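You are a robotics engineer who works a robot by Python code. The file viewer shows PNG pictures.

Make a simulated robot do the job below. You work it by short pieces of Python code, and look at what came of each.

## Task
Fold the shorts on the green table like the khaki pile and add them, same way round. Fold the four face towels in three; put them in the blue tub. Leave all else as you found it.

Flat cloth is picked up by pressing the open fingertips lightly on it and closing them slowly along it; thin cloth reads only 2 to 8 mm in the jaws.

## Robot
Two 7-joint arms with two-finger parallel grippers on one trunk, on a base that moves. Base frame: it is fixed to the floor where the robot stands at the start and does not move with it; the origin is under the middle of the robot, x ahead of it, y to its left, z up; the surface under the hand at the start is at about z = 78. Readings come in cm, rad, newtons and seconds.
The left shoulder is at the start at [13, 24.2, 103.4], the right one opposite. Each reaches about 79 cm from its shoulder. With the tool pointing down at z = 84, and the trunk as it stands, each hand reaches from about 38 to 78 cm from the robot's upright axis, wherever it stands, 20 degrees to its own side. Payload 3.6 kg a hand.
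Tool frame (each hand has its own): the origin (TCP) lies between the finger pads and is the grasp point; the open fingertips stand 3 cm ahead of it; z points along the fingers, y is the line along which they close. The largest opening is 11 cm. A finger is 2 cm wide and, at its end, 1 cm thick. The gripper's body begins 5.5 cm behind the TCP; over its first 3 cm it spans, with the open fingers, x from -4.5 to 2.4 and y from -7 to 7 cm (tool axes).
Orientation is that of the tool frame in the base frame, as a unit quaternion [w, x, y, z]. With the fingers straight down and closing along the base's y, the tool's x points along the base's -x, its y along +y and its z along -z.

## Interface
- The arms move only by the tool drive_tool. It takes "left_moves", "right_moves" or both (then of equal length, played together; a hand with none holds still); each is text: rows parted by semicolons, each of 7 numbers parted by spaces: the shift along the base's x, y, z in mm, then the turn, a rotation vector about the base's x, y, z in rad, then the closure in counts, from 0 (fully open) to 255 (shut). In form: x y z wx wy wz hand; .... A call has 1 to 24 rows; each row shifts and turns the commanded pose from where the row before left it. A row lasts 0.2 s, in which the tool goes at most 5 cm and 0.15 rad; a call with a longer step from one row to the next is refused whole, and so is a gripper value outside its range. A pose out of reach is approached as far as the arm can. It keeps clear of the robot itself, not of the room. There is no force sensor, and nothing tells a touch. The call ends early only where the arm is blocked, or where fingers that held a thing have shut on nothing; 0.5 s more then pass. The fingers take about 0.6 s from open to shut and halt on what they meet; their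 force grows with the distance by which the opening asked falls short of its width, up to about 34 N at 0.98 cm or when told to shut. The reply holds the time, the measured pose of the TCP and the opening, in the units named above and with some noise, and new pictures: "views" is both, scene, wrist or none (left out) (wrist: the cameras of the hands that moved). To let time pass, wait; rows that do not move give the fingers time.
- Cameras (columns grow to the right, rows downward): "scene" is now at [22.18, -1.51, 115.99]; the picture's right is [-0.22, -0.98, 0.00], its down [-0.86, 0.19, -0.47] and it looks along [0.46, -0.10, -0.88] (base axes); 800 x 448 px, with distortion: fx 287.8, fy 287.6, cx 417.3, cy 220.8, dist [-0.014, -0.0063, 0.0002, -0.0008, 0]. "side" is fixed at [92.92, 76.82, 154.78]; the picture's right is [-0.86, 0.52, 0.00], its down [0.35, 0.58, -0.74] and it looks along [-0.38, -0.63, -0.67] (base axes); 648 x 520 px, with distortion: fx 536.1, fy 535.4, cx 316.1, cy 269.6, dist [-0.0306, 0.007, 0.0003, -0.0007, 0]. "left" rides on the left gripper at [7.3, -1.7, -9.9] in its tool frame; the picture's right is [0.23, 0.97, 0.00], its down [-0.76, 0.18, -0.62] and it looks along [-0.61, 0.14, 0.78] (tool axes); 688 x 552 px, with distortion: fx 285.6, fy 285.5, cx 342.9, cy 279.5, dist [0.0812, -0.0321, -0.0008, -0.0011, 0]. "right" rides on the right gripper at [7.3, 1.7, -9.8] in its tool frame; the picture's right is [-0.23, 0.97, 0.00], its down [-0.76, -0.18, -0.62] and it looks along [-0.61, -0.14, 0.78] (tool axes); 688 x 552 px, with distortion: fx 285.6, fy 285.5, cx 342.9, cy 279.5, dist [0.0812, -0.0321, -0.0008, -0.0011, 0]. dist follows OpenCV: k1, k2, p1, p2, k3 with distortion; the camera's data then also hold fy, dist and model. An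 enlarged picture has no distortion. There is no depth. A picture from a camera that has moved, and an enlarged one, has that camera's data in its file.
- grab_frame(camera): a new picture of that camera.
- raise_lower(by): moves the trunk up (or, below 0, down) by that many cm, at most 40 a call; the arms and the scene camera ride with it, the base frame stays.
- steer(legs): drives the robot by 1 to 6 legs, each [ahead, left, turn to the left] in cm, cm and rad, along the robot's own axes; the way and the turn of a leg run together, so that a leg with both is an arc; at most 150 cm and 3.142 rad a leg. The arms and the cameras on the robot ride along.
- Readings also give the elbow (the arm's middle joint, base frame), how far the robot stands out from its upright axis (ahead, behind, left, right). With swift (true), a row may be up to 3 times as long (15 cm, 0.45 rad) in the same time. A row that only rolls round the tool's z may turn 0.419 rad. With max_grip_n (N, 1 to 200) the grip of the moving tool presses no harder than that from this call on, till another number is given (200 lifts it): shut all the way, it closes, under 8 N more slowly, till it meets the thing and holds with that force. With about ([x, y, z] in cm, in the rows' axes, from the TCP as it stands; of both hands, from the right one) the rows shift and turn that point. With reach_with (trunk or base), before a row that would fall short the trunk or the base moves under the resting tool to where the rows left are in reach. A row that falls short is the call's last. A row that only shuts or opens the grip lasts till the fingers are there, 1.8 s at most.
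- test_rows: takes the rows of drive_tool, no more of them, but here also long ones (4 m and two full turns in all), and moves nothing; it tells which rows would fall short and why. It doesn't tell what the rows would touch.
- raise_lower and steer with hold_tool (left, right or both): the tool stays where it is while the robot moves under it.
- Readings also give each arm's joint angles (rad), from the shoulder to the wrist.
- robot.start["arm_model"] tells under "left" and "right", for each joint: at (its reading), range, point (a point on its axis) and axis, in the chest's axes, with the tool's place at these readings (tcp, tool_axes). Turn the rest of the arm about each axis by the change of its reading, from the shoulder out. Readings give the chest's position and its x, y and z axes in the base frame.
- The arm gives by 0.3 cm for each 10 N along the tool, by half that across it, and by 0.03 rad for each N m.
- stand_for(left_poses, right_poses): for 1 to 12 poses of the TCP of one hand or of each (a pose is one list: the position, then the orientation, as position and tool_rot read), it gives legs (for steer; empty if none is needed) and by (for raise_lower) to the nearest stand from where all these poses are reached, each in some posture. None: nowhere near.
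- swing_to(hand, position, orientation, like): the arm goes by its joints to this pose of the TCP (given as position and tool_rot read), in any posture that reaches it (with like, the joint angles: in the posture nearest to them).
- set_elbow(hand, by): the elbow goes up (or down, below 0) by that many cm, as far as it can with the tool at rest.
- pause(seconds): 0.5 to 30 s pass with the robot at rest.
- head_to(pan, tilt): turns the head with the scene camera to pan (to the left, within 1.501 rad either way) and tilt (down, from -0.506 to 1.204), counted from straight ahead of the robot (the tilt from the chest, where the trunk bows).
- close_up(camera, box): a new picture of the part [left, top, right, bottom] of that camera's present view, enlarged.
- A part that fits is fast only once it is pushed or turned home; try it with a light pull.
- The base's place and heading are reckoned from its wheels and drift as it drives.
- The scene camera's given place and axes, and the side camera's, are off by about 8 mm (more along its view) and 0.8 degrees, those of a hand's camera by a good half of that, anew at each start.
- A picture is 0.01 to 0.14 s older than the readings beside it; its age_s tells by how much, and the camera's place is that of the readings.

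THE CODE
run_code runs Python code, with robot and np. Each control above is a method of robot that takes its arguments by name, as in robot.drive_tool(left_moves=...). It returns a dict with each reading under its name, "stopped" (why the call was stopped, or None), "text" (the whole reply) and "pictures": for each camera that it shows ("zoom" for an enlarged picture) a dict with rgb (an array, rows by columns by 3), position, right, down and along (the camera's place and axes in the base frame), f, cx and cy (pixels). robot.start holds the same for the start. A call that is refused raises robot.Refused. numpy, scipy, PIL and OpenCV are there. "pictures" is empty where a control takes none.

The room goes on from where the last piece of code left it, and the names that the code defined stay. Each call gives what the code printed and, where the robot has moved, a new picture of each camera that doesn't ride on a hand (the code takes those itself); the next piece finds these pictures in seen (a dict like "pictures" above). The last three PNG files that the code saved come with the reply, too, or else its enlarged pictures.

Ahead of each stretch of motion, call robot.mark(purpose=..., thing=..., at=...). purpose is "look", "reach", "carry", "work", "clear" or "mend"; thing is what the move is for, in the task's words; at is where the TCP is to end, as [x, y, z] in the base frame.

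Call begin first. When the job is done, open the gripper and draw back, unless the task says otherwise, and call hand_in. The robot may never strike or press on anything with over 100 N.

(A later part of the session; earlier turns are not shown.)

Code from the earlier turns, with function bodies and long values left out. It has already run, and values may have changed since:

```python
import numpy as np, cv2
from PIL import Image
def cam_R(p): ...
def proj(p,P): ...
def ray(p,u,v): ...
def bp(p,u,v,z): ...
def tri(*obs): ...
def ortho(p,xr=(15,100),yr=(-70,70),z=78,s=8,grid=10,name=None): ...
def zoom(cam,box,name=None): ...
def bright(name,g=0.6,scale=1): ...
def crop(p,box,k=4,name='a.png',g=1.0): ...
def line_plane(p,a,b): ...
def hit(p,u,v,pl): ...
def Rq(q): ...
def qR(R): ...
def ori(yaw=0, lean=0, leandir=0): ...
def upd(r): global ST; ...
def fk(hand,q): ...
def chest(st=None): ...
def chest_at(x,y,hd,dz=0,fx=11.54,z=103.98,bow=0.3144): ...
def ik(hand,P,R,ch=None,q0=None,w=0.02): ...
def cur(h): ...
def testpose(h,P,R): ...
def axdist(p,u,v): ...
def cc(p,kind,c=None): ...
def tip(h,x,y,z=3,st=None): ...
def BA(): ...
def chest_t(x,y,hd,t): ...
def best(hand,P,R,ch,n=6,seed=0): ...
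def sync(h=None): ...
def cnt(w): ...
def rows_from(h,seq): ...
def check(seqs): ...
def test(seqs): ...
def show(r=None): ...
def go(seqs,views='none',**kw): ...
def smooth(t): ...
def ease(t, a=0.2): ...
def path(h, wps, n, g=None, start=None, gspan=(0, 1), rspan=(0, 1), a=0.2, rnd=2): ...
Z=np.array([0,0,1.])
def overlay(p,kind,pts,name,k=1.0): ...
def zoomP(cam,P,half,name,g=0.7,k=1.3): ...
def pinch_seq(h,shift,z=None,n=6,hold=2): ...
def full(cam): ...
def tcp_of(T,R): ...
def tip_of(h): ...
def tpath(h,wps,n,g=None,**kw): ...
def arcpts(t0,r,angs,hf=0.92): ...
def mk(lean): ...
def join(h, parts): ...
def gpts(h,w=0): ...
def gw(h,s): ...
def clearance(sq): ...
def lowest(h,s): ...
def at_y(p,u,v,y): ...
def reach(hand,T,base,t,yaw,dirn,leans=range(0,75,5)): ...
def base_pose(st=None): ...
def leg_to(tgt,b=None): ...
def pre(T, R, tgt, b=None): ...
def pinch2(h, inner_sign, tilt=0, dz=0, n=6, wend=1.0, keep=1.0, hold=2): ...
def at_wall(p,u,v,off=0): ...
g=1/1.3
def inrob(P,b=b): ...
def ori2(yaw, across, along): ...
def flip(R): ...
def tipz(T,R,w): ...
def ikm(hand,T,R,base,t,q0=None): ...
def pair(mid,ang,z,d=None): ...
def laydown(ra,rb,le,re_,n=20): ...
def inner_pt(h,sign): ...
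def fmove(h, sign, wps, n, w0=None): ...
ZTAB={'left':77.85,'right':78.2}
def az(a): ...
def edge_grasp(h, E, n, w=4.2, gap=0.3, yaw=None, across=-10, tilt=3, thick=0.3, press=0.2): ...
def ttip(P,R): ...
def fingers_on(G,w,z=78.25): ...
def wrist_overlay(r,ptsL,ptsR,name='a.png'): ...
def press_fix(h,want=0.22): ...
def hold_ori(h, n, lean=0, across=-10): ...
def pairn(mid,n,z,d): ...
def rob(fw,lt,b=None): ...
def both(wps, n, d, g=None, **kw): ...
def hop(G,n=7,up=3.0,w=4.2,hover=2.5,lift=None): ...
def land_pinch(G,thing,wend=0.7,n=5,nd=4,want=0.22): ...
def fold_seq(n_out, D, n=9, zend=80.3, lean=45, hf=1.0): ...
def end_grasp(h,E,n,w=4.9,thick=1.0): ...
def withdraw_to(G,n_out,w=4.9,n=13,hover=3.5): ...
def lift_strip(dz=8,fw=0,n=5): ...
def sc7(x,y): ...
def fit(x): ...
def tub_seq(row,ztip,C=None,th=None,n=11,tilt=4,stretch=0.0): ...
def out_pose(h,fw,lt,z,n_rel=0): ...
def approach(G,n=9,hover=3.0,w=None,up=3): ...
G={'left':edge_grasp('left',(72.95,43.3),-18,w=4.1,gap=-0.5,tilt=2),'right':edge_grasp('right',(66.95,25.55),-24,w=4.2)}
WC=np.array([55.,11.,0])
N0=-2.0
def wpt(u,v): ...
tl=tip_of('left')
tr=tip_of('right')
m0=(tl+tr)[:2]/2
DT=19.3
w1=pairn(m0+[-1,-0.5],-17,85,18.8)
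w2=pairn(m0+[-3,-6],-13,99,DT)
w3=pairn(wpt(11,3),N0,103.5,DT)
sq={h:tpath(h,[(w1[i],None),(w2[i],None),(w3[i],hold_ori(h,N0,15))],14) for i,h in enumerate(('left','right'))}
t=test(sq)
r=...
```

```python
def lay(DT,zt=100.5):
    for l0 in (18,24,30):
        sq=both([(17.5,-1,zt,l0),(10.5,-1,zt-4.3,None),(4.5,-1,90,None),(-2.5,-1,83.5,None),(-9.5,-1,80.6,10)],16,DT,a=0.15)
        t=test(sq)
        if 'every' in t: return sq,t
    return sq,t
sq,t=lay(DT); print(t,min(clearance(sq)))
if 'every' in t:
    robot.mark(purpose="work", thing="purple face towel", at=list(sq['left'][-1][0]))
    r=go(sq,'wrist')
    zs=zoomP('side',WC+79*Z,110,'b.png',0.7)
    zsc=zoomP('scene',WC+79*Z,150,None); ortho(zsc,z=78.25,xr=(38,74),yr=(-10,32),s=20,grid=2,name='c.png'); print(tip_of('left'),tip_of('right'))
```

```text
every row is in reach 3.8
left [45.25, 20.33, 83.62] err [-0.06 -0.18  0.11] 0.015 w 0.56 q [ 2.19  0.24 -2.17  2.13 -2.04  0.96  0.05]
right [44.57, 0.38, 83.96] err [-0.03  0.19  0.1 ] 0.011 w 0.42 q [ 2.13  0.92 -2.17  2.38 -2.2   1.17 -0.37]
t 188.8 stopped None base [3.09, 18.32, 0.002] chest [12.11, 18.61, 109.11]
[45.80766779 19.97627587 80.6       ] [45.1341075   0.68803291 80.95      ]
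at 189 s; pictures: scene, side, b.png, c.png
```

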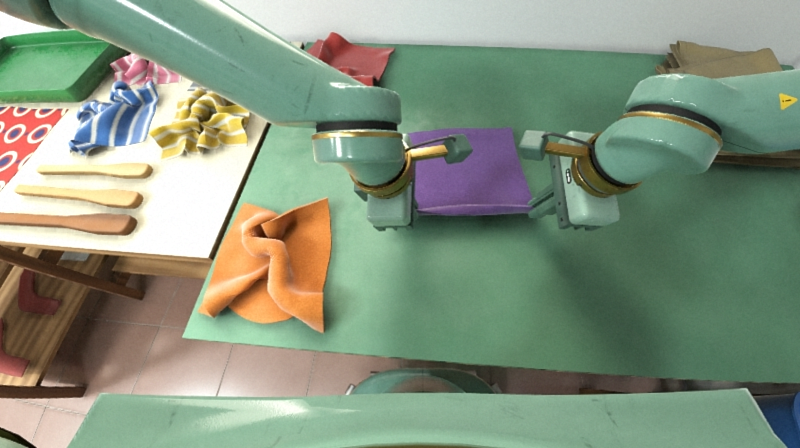

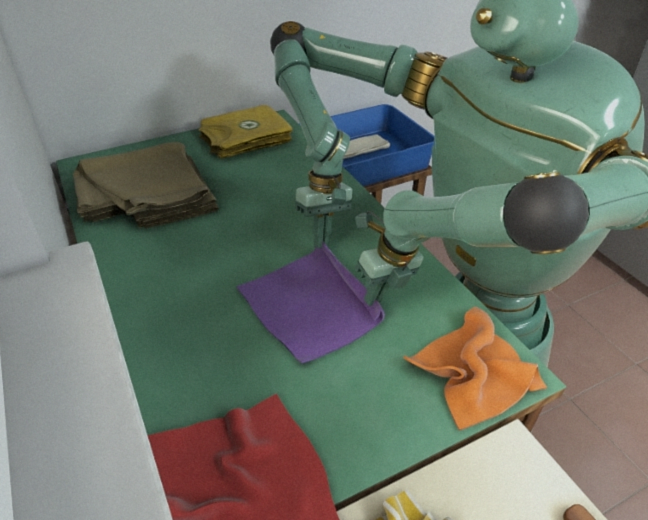

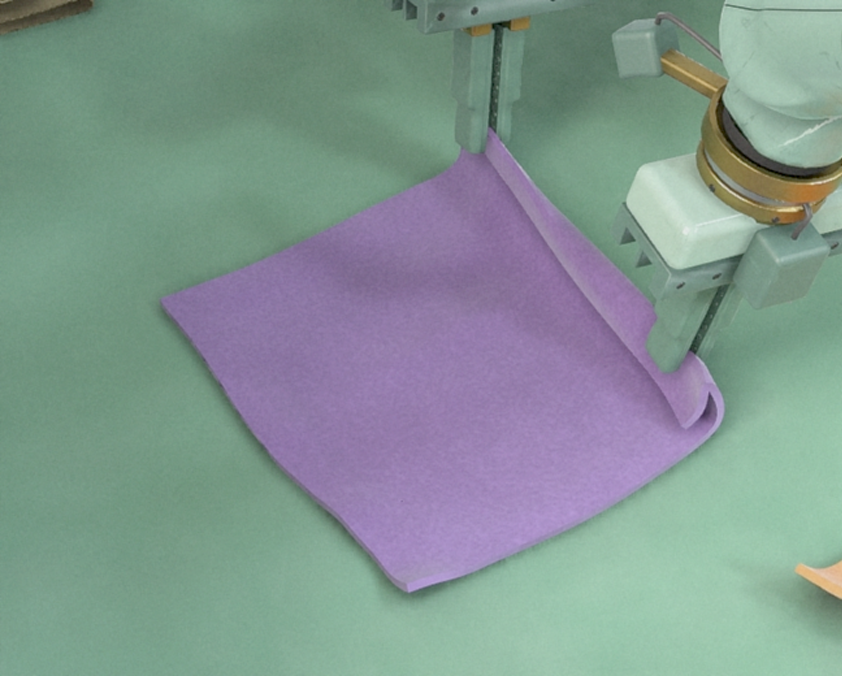

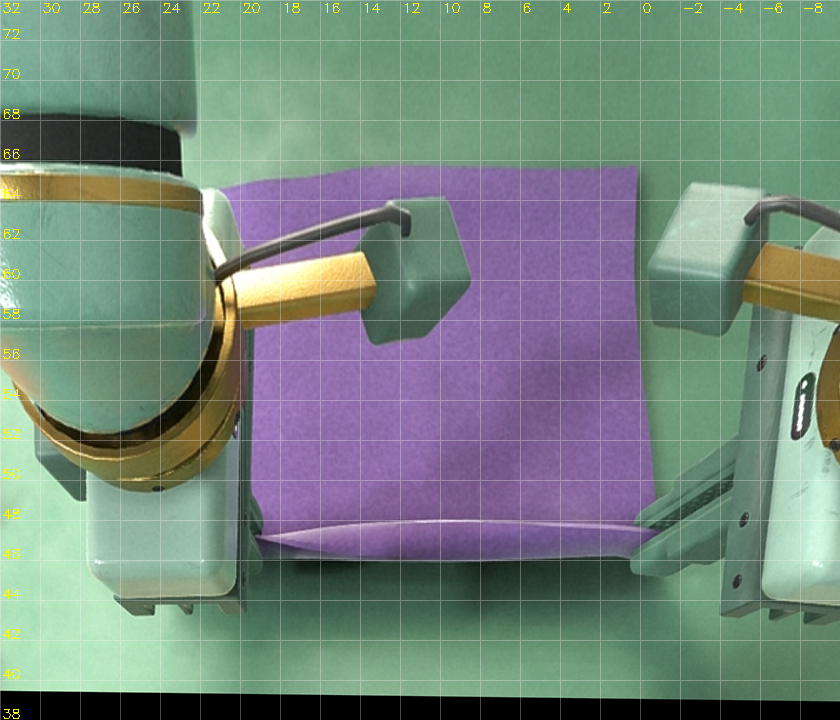

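```python
FR=bp(zs,163*g,299*g,78.25); FL=bp(zs,407*g,586*g,78.4); print(FR,FL,np.linalg.norm(FR-FL))
print(bp(zs,270*g,460*g,78.25),'left side',bp(zs,600*g,515*g,78.3),bp(zs,722*g,415*g,80))
ortho(zs,z=78.25,xr=(38,74),yr=(-10,32),s=20,grid=2,name='c.png');
zoomP('side',tip_of('left'),40,'a.png',0.7);
```

```text
[65.0079453   0.25151555 78.25      ] [63.69044706 24.20407399 78.4       ] 23.989234199726535
[65.46067173 13.67317048 78.25      ] left side [53.46498385 25.29808671 78.3       ] [45.49074074 24.27912703 80.        ]
at 189 s; pictures: c.png, a.png
```

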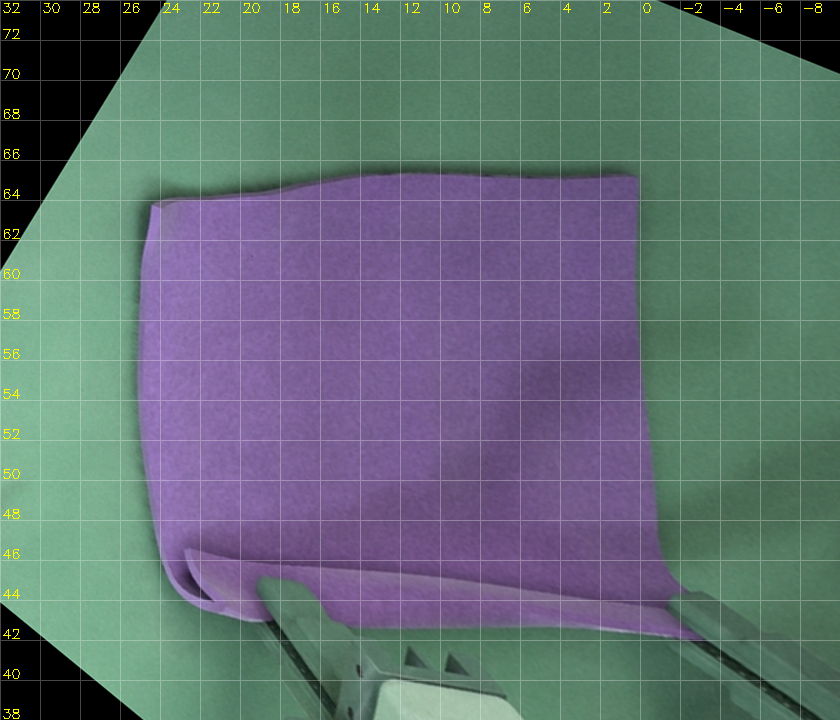

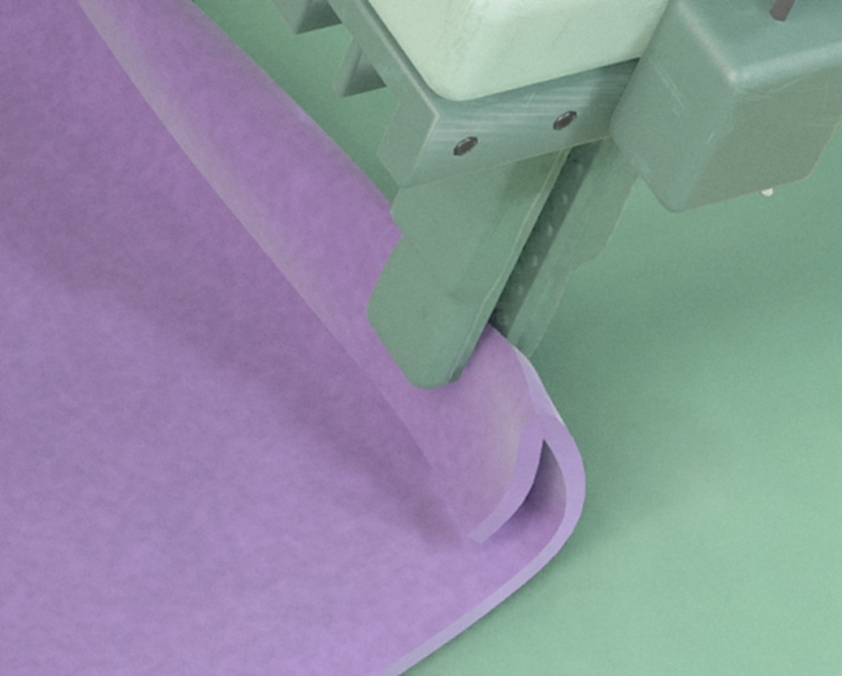

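```python
def fold1(ends,n_out,lean=8,n=10,over=1.3,zend=79.4):
    out={}
    for h in ('left','right'):
        t0=tip_of(h); E=np.r_[ends[h],0.]; e=az(n_out); dz=ZTAB[h]-77.85; D=(E-t0)@e
        def P(s,z): q=t0+(E-t0)*np.clip(s/D,0,1); q=q+e*(s-min(s,D)); q[2]=z+dz; return q
        out[h]=tpath(h,[(P(0.2*D,82.5),None),(P(0.65*D,82.9),None),(P(D+over+0.4,82.2),hold_ori(h,n_out,lean+10)),(P(D,zend),hold_ori(h,n_out,lean))],n,a=0.15)
    return out
def open_in(signs,w,n=4,dz=0.0):
    return {h:fmove(h,s,[(inner_pt(h,s)+dz*Z,None,w)],[n]) for h,s in signs.items()}
sq=fold1({'left':(51.6,20.0),'right':(51.8,1.15)},0.0)
t=test(sq); print(t,min(clearance(sq)))
if 'every' in t:
    robot.mark(purpose="work", thing="purple face towel", at=list(sq['left'][-1][0]))
    r=go(sq); zs=zoomP('side',[54,12,79],80,'a.png',0.7)
    sq=open_in({'left':1,'right':-1},5.5)
    robot.mark(purpose="clear", thing="purple face towel", at=list(sq['left'][-1][0]))
    r=go(sq,'wrist'); wrist_overlay(r,[],[],'c.png'); zs=zoomP('side',[54,12,79],80,'b.png',0.7)
```

```text
every row is in reach 3.3
left [51.19, 20.42, 82.51] err [ 0.   -0.1   0.18] 0.007 w 0.56 q [ 2.14  0.24 -2.18  1.89 -1.83  0.94 -0.23]
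right [51.27, 0.65, 82.8] err [-0.12  0.02  0.12] 0.006 w 0.42 q [ 2.09  0.81 -2.14  2.09 -1.99  1.11 -0.61]
t 191.4 stopped None base [3.08, 18.32, 0.002] chest [12.18, 18.59, 108.9]
left [53.66, 20.54, 82.73] err [0.03 0.02 0.06] 0.006 w 5.46 q [ 2.12  0.24 -2.17  1.79 -1.76  0.96 -0.35]
right [53.84, 0.61, 83.03] err [-0.06 -0.02  0.  ] 0.005 w 5.53 q [ 2.07  0.78 -2.12  1.98 -1.91  1.11 -0.7 ]
t 192.5 stopped None base [3.08, 18.32, 0.002] chest [12.21, 18.61, 108.89]
at 193 s; pictures: scene, side, a.png, c.png, b.png
```

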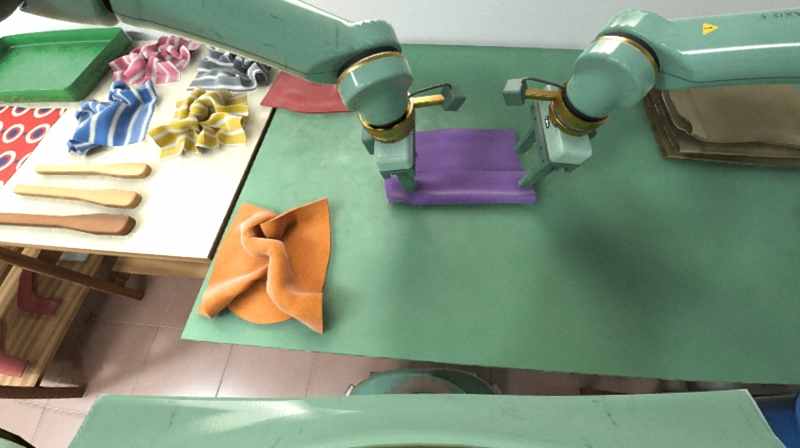

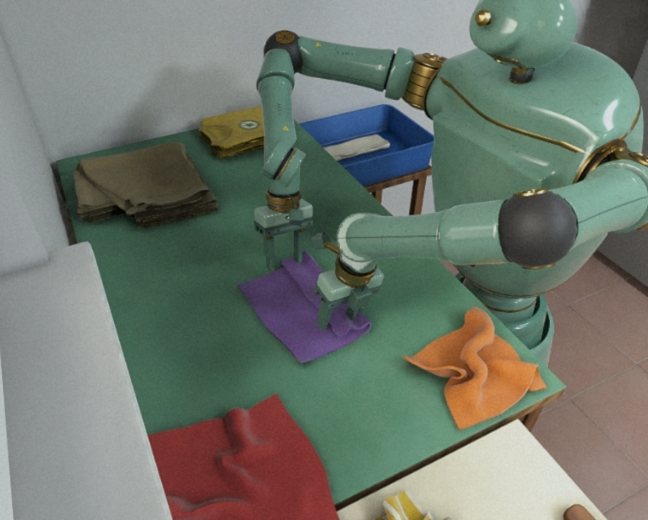

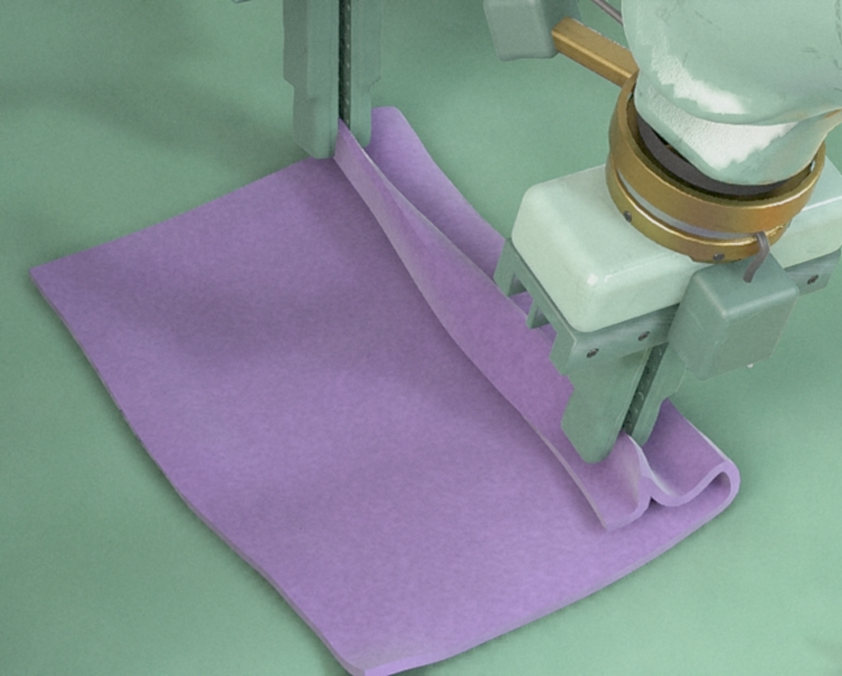

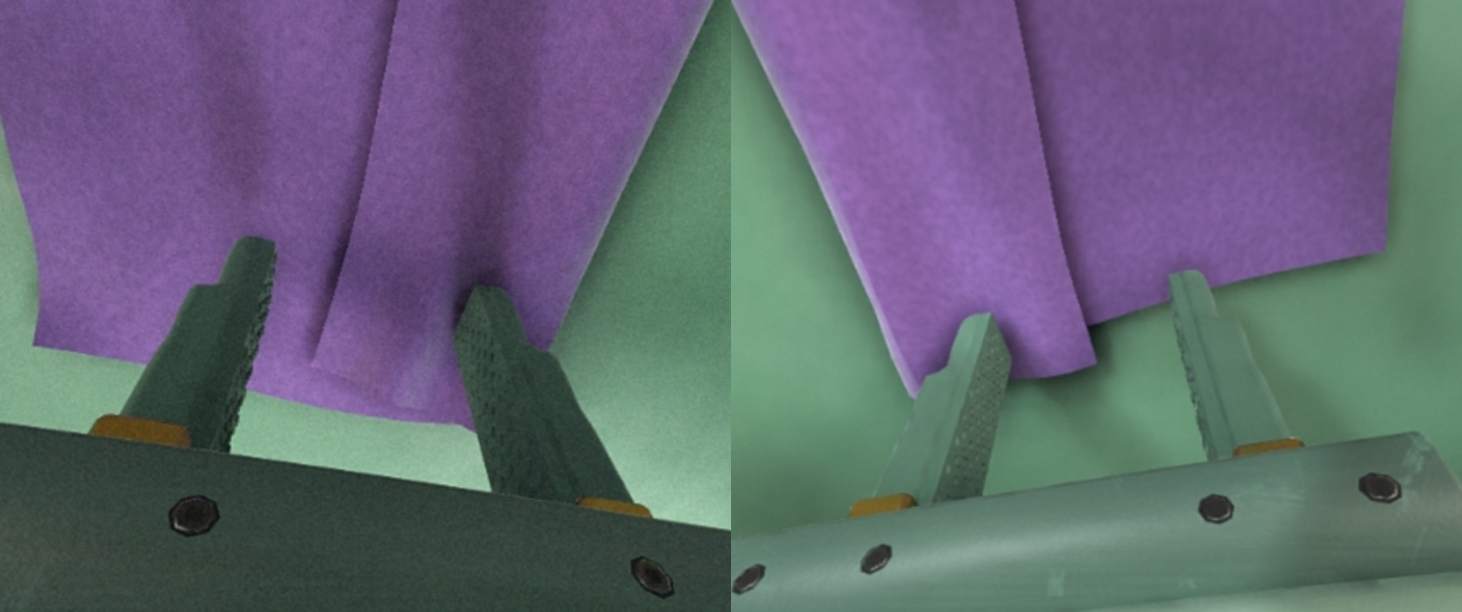

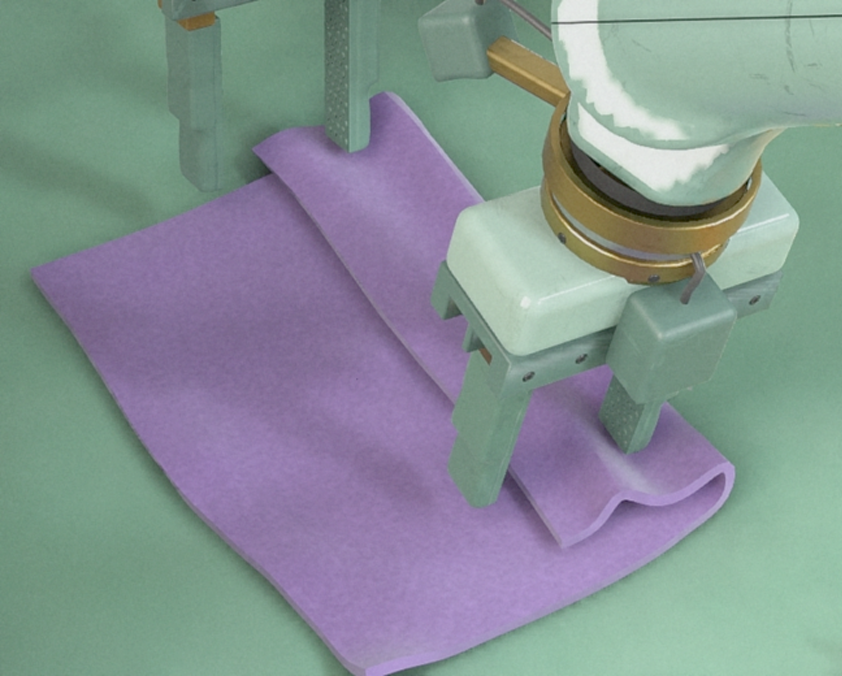

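```python
import inspect
print(base_pose())
p=full('scene'); q=full('side')
```

```text
[ 2.83208442e+00  1.88928134e+01 -1.71887333e-02]
at 193 s; pictures: none, as the robot has not moved
```

```python
p=full('scene'); q=full('side')
Image.fromarray(p['rgb']).save('s.png'); Image.fromarray(q['rgb']).save('q.png')
a=ortho(p,(35,80),(-12,36),78.3,14,5); b=ortho(q,(35,80),(-12,36),78.3,14,5)
Image.fromarray(np.hstack([a,b])).save('o.png')
```

```text
at 193 s; pictures: s.png, q.png, o.png
```

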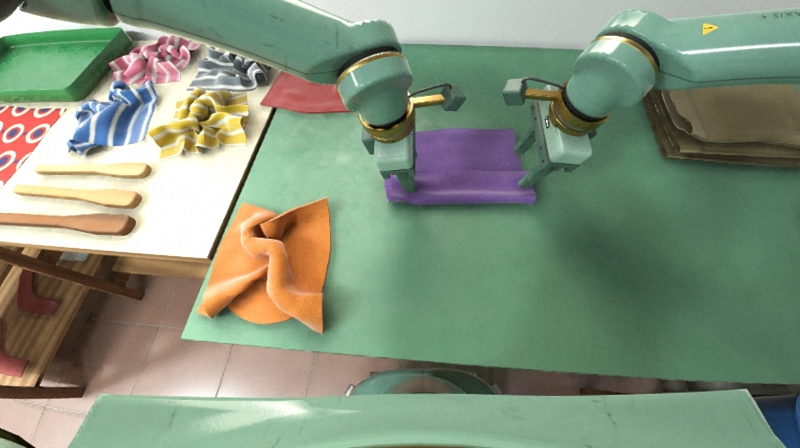

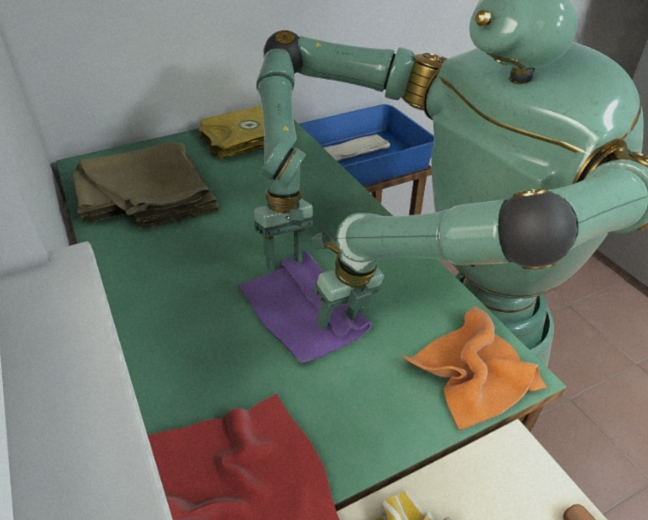

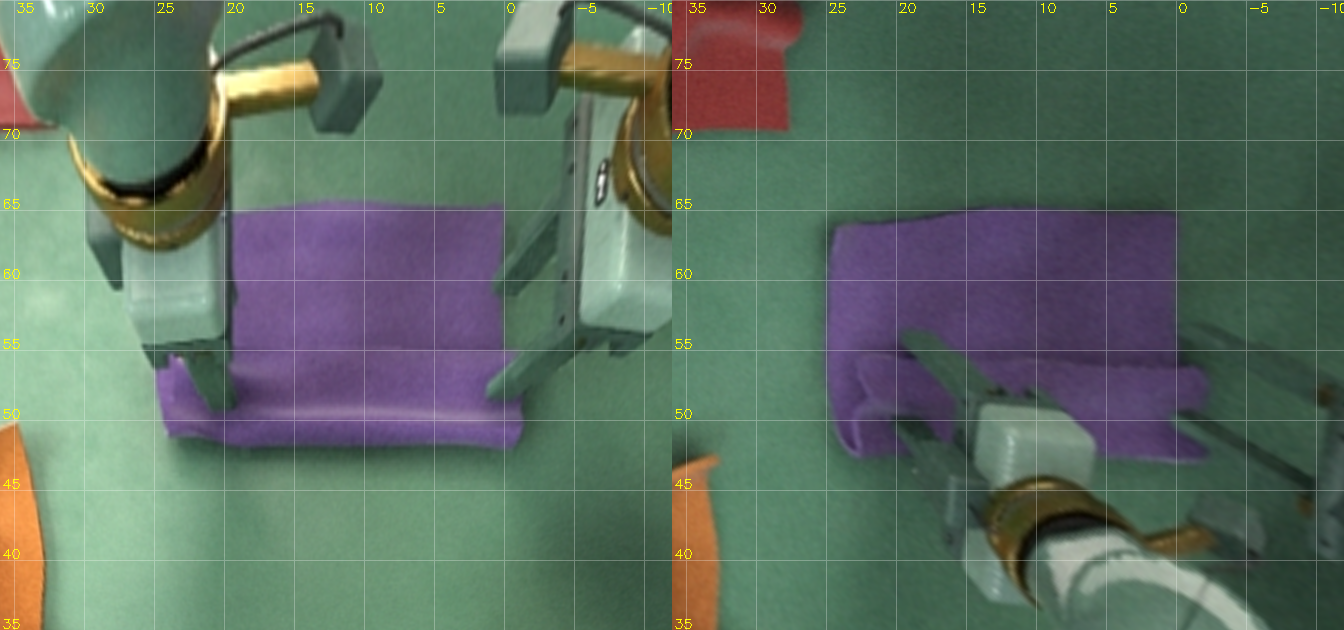

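```python
sync()
G={'left':edge_grasp('left',(64.2,21.8),3,w=4.0),'right':edge_grasp('right',(65.1,2.3),0,w=4.0)}
sq=hop(G,6,2.6,4.0,2.6)
t=test(sq); print(t, clearance(sq))
if 'every' in t:
    robot.mark(purpose='reach',thing='purple face towel, far corners',at=[float(v) for v in G['left'][0]])
    r=go(sq,'wrist')
    wrist_overlay(r,fingers_on(G['left'],4.0),fingers_on(G['right'],4.0),'a.png')
    p=full('scene'); q=full('side')
    a=ortho(p,(35,80),(-12,36),78.3,14,5); b=ortho(q,(35,80),(-12,36),78.3,14,5)
    Image.fromarray(np.hstack([a,b])).save('o.png')
```

```text
every row is in reach [3.4, 3.5, 3.6, 3.8, 3.9, 4.0]
left [62.59, 22.23, 83.55] err [-0.04 -0.01 -0.  ] 0.002 w 4.13 q [ 1.99  0.18 -2.09  1.22 -1.42  1.26 -1.  ]
right [63.58, 1.79, 83.9] err [ 0.03  0.01 -0.  ] 0.007 w 4.13 q [ 1.98  0.5  -2.03  1.32 -1.54  1.37 -1.27]
t 194.3 stopped None base [3.08, 18.32, 0.002] chest [12.19, 18.63, 108.9]
at 194 s; pictures: scene, side, a.png, o.png
```

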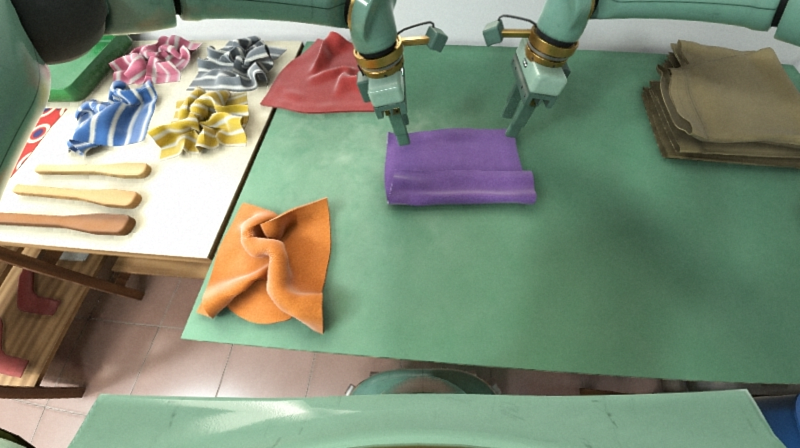

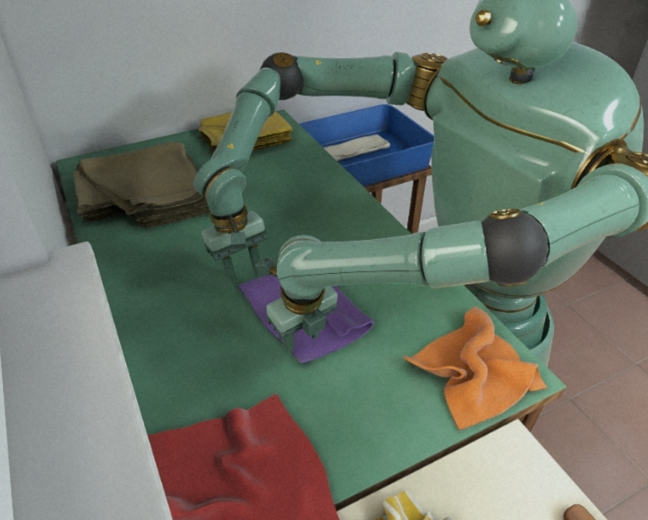

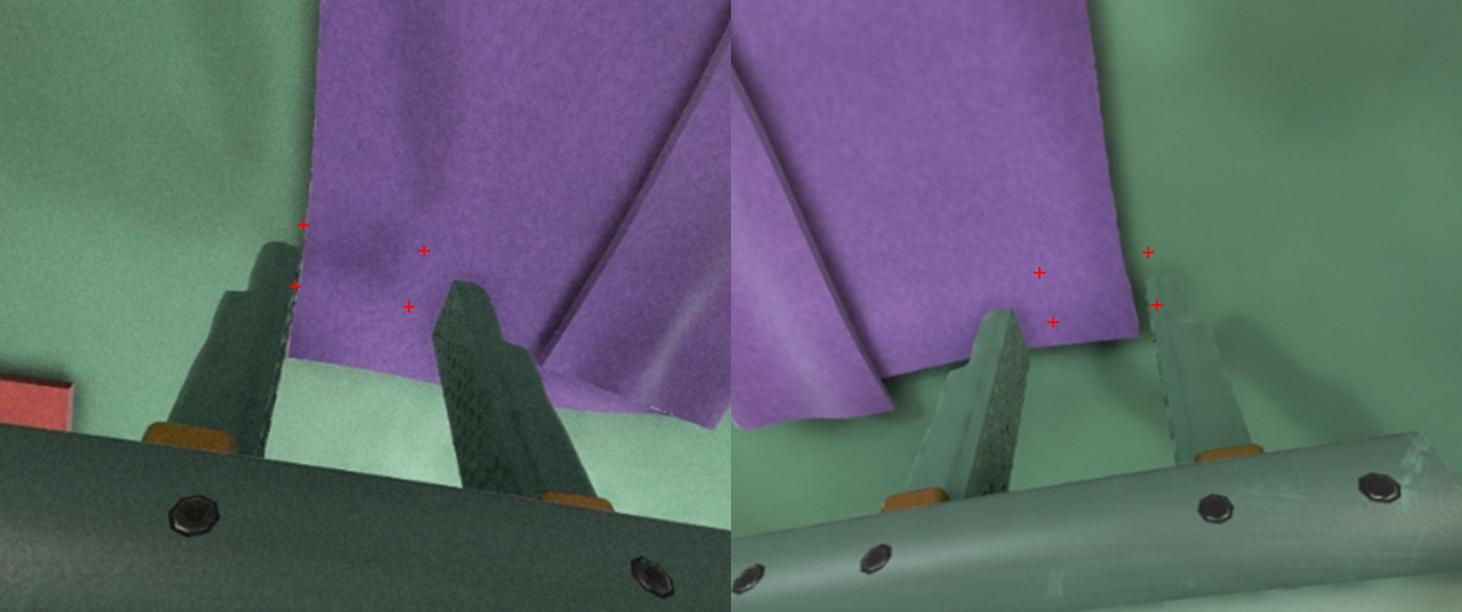

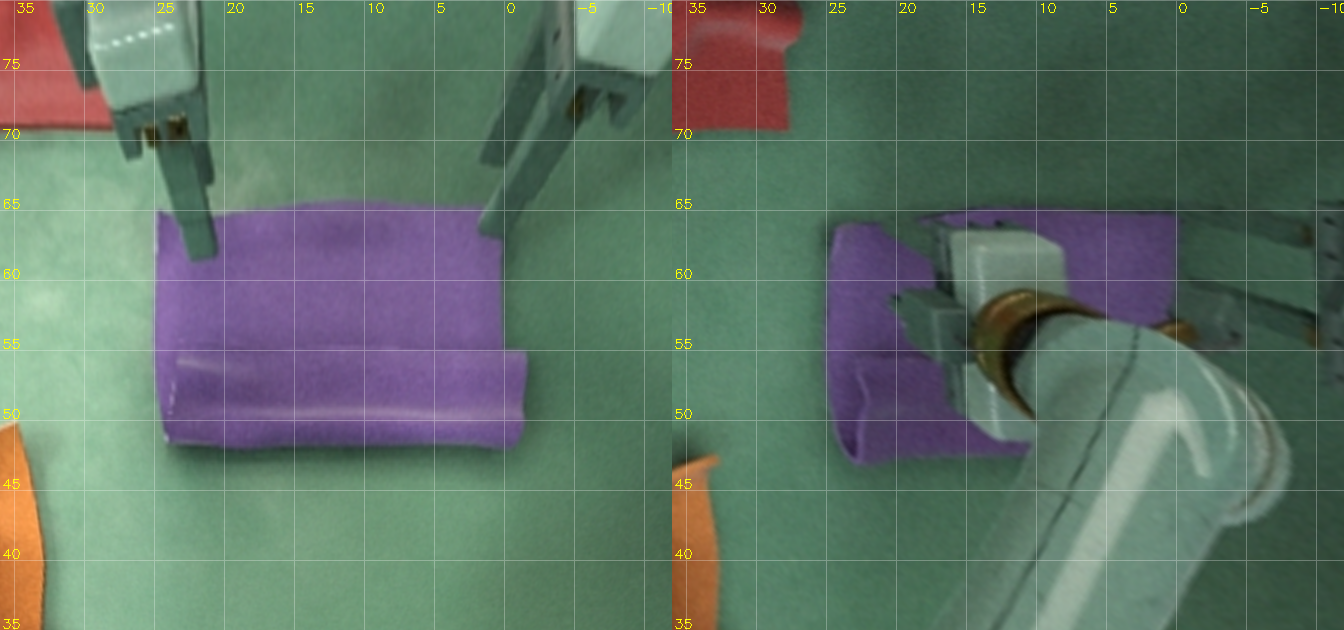

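```python
G={'left':edge_grasp('left',(64.45,22.0),3,w=4.0),'right':edge_grasp('right',(65.05,2.45),0,w=4.0)}
robot.mark(purpose='reach',thing='purple face towel, far corners',at=[float(v) for v in G['left'][0]])
r=land_pinch(G,'')
wrist_overlay(r,[],[],'a.png')
print(tip_of('left'),tip_of('right'))
```

```text
left [62.63, 22.37, 81.35] err [-0.25 -0.07  0.4 ] 0.005 w 3.95 q [ 1.94  0.17 -2.09  1.19 -1.43  1.23 -1.  ]
right [63.47, 1.96, 81.57] err [-0.03  0.03  0.27] 0.004 w 4.13 q [ 1.92  0.48 -2.03  1.3  -1.56  1.33 -1.26]
t 196.0 stopped None base [3.08, 18.32, 0.002] chest [12.03, 18.62, 108.9]
left [61.21, 22.27, 81.43] err [-0.02 -0.08  0.24] 0.005 w 0.42 q [ 1.96  0.2  -2.09  1.28 -1.45  1.2  -0.92]
right [61.86, 2.0, 81.65] err [0.01 0.07 0.26] 0.004 w 0.63 q [ 1.94  0.53 -2.04  1.4  -1.58  1.3  -1.18]
t 202.5 stopped None base [3.08, 18.32, 0.002] chest [12.12, 18.6, 108.9]
[61.10411205 21.82464944 78.23598   ] [61.69952034  2.45       78.43775159]
at 203 s; pictures: scene, side, a.png
```

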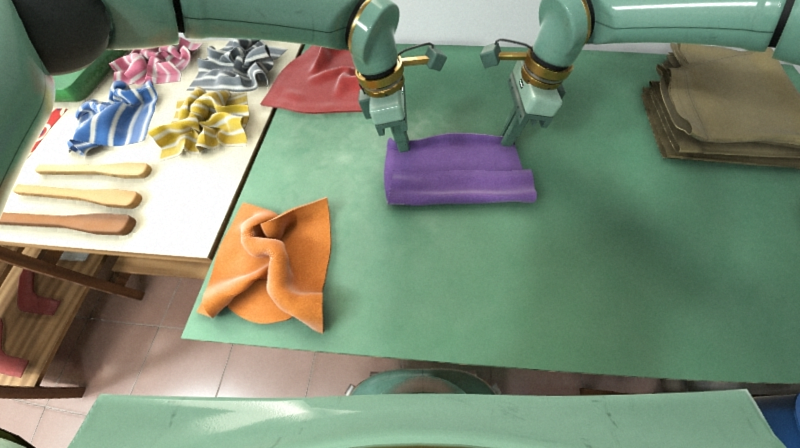

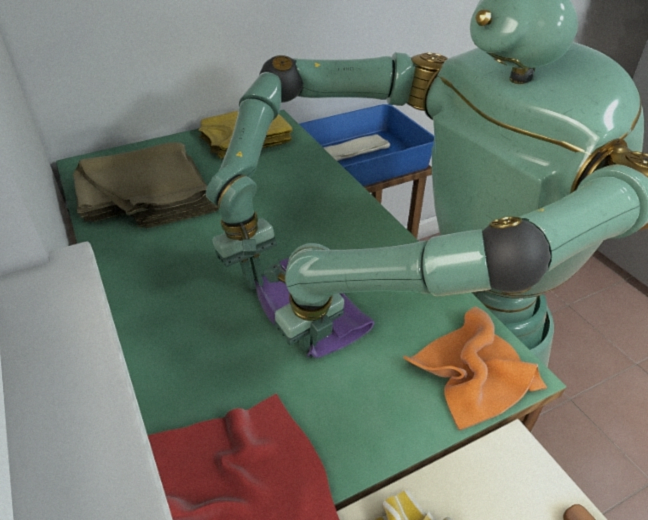

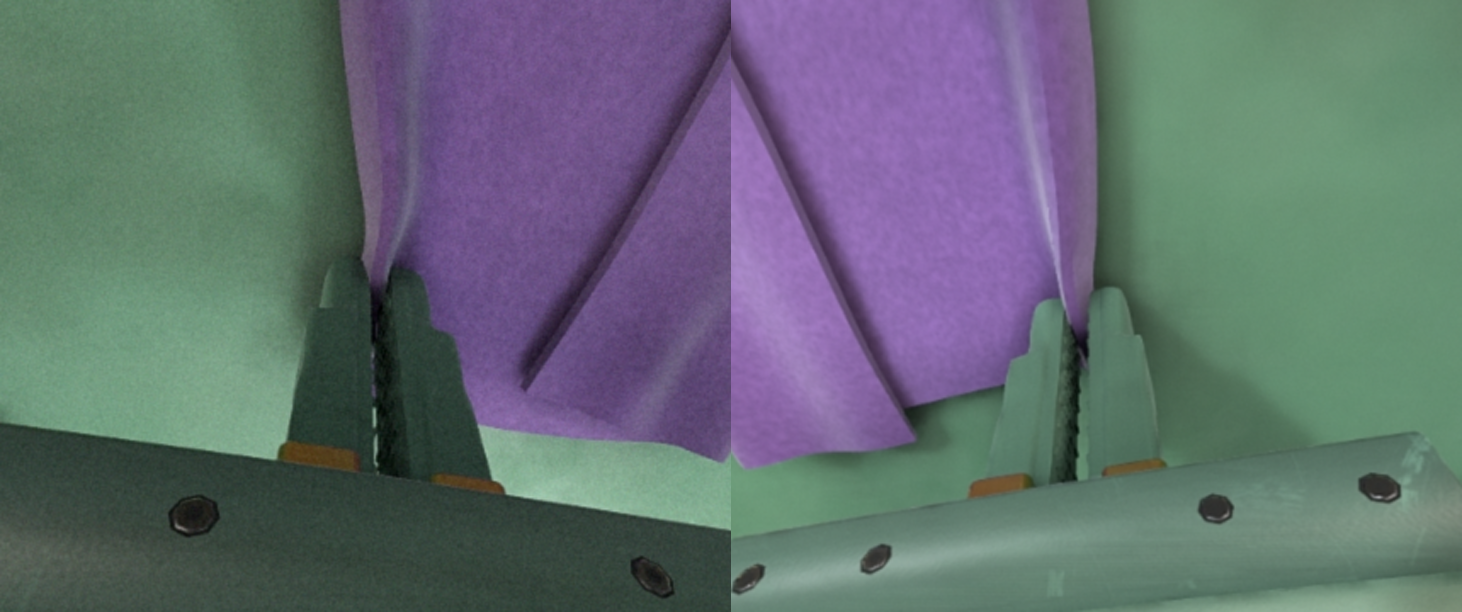

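```python
sq=fold_seq(0,{'left':9.9,'right':10.4},lean=35,zend=80.3)
t=test(sq); print(t,clearance(sq))
if 'every' in t:
    robot.mark(purpose='work',thing='purple face towel, second fold',at=[float(v) for v in sq['left'][-1][0]])
    r=go(sq,'wrist'); wrist_overlay(r,[],[],'a.png')
    p=full('scene'); q=full('side')
    a=ortho(p,(35,80),(-12,36),79,14,5); b=ortho(q,(35,80),(-12,36),79,14,5)
    Image.fromarray(np.hstack([a,b])).save('o.png')
```

```text
every row is in reach [3.9, 3.9, 3.9, 3.8, 3.8, 3.8, 3.8, 3.8, 3.9]
left [49.5, 22.29, 82.75] err [-0.01 -0.06  0.03] 0.006 w 0.42 q [ 2.2   0.16 -2.33  2.23 -2.77  1.2   0.49]
right [49.78, 1.96, 83.25] err [0.18 0.03 0.18] 0.019 w 0.56 q [ 2.08  0.81 -2.27  2.4  -2.87  1.21 -0.02]
t 204.8 stopped None base [3.09, 18.32, 0.002] chest [12.15, 18.61, 109.02]
at 205 s; pictures: scene, side, a.png, o.png
```

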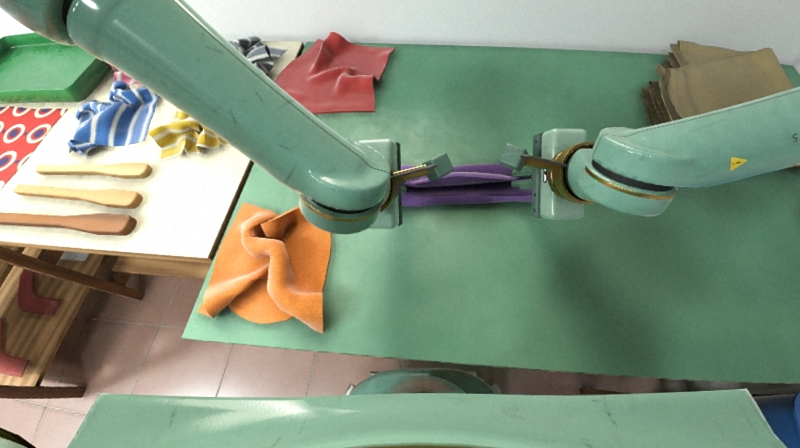

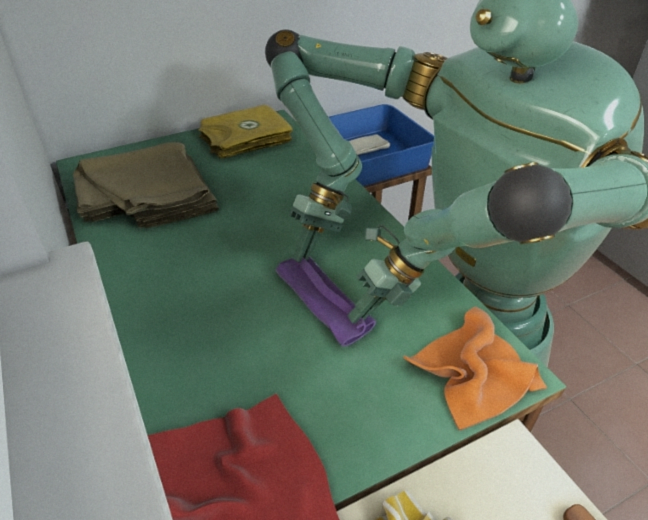

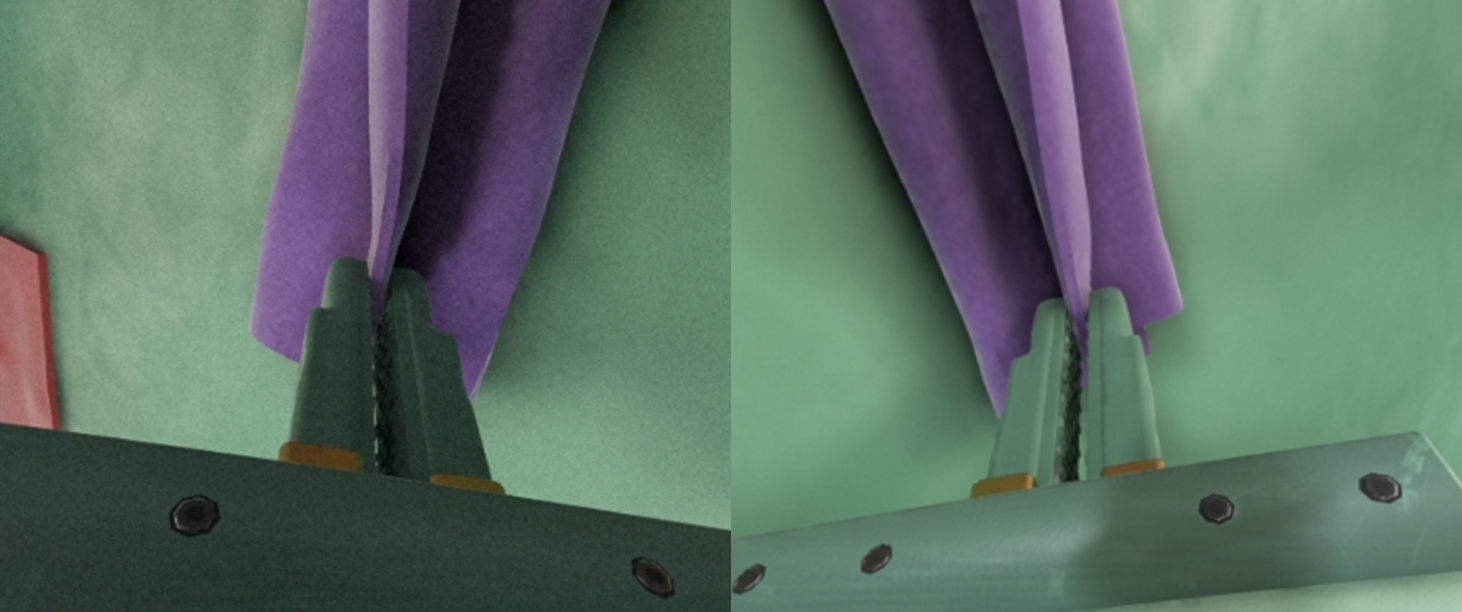

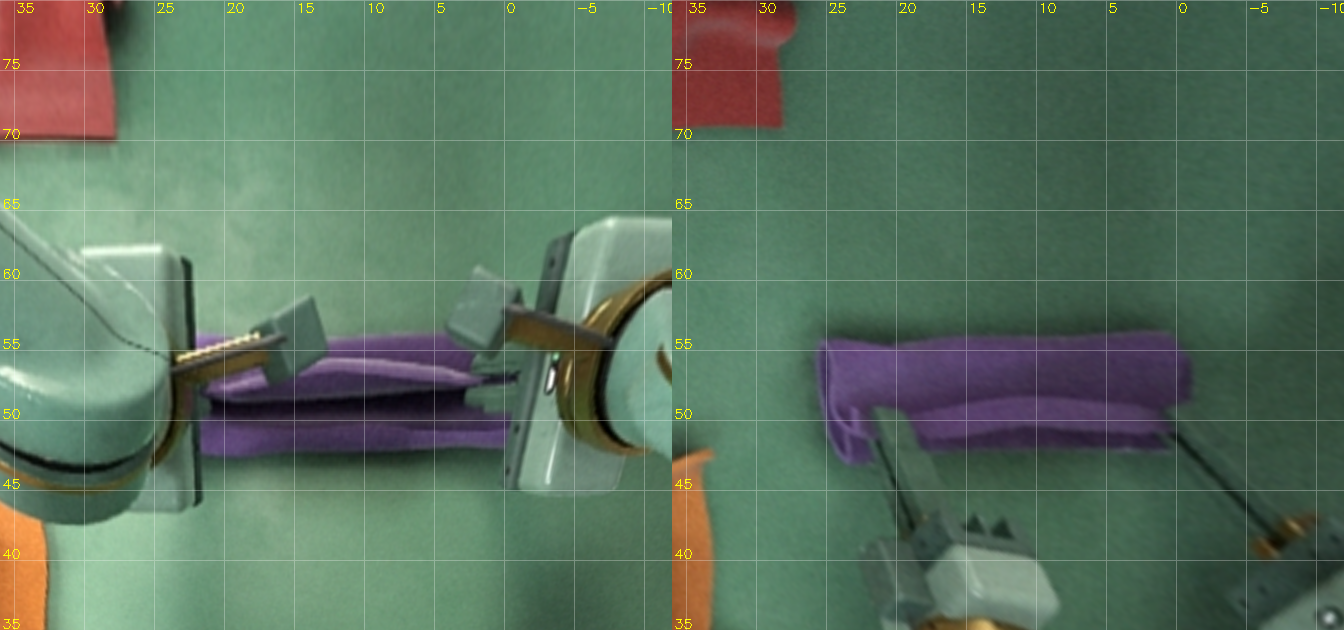

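```python
Gend={'left':end_grasp('left',(51.8,24.6),90),'right':end_grasp('right',(52.1,-0.9),-90)}
sq1=open_in({'left':1,'right':-1},4.5)
t=test(sq1); print(t)
robot.mark(purpose='clear',thing='purple face towel',at=[float(v) for v in sq1['left'][-1][0]])
r=go(sq1)
sq=withdraw_to(Gend,0)
t=test(sq); print(t,clearance(sq))
if 'every' in t:
    robot.mark(purpose='reach',thing='folded purple face towel, ends',at=[float(v) for v in Gend['left'][0]])
    r=go(sq,'wrist'); sync()
    wrist_overlay(r,fingers_on(Gend['left'],4.9,78.9),fingers_on(Gend['right'],4.9,78.9),'a.png')
    p=full('scene'); q=full('side')
    a=ortho(p,(35,80),(-12,36),79,14,5); b=ortho(q,(35,80),(-12,36),79,14,5)
    Image.fromarray(np.hstack([a,b])).save('o.png')
```

```text
every row is in reach
left [51.23, 22.32, 83.83] err [ 0.05 -0.03 -0.06] 0.007 w 4.48 q [ 2.22  0.19 -2.32  2.18 -2.7   1.14  0.44]
right [51.42, 1.99, 84.42] err [0.2  0.06 0.22] 0.022 w 4.51 q [ 2.08  0.82 -2.22  2.35 -2.78  1.18 -0.09]
t 206.2 stopped None base [3.08, 18.32, 0.002] chest [12.13, 18.6, 109.07]
every row is in reach [3.9, 3.9, 3.9, 3.9, 3.7, 3.7, 4.0, 4.5, 5.5, 6.7, 8.1, 9.5, 11.1, 11.7, 11.6, 11.5, 11.6]
left [51.82, 22.96, 84.72] err [ 0.02 -0.03 -0.06] 0.006 w 4.79 q [ 2.23  0.25 -2.26  1.8  -1.43  0.93 -2.12]
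right [52.28, 0.75, 85.33] err [0.18 0.04 0.2 ] 0.023 w 4.83 q [ 2.2   0.69 -2.23  1.94 -1.66  1.14 -2.38]
t 210.2 stopped None base [3.08, 18.32, 0.002] chest [12.0, 18.6, 109.4]
at 210 s; pictures: scene, side, a.png, o.png
```

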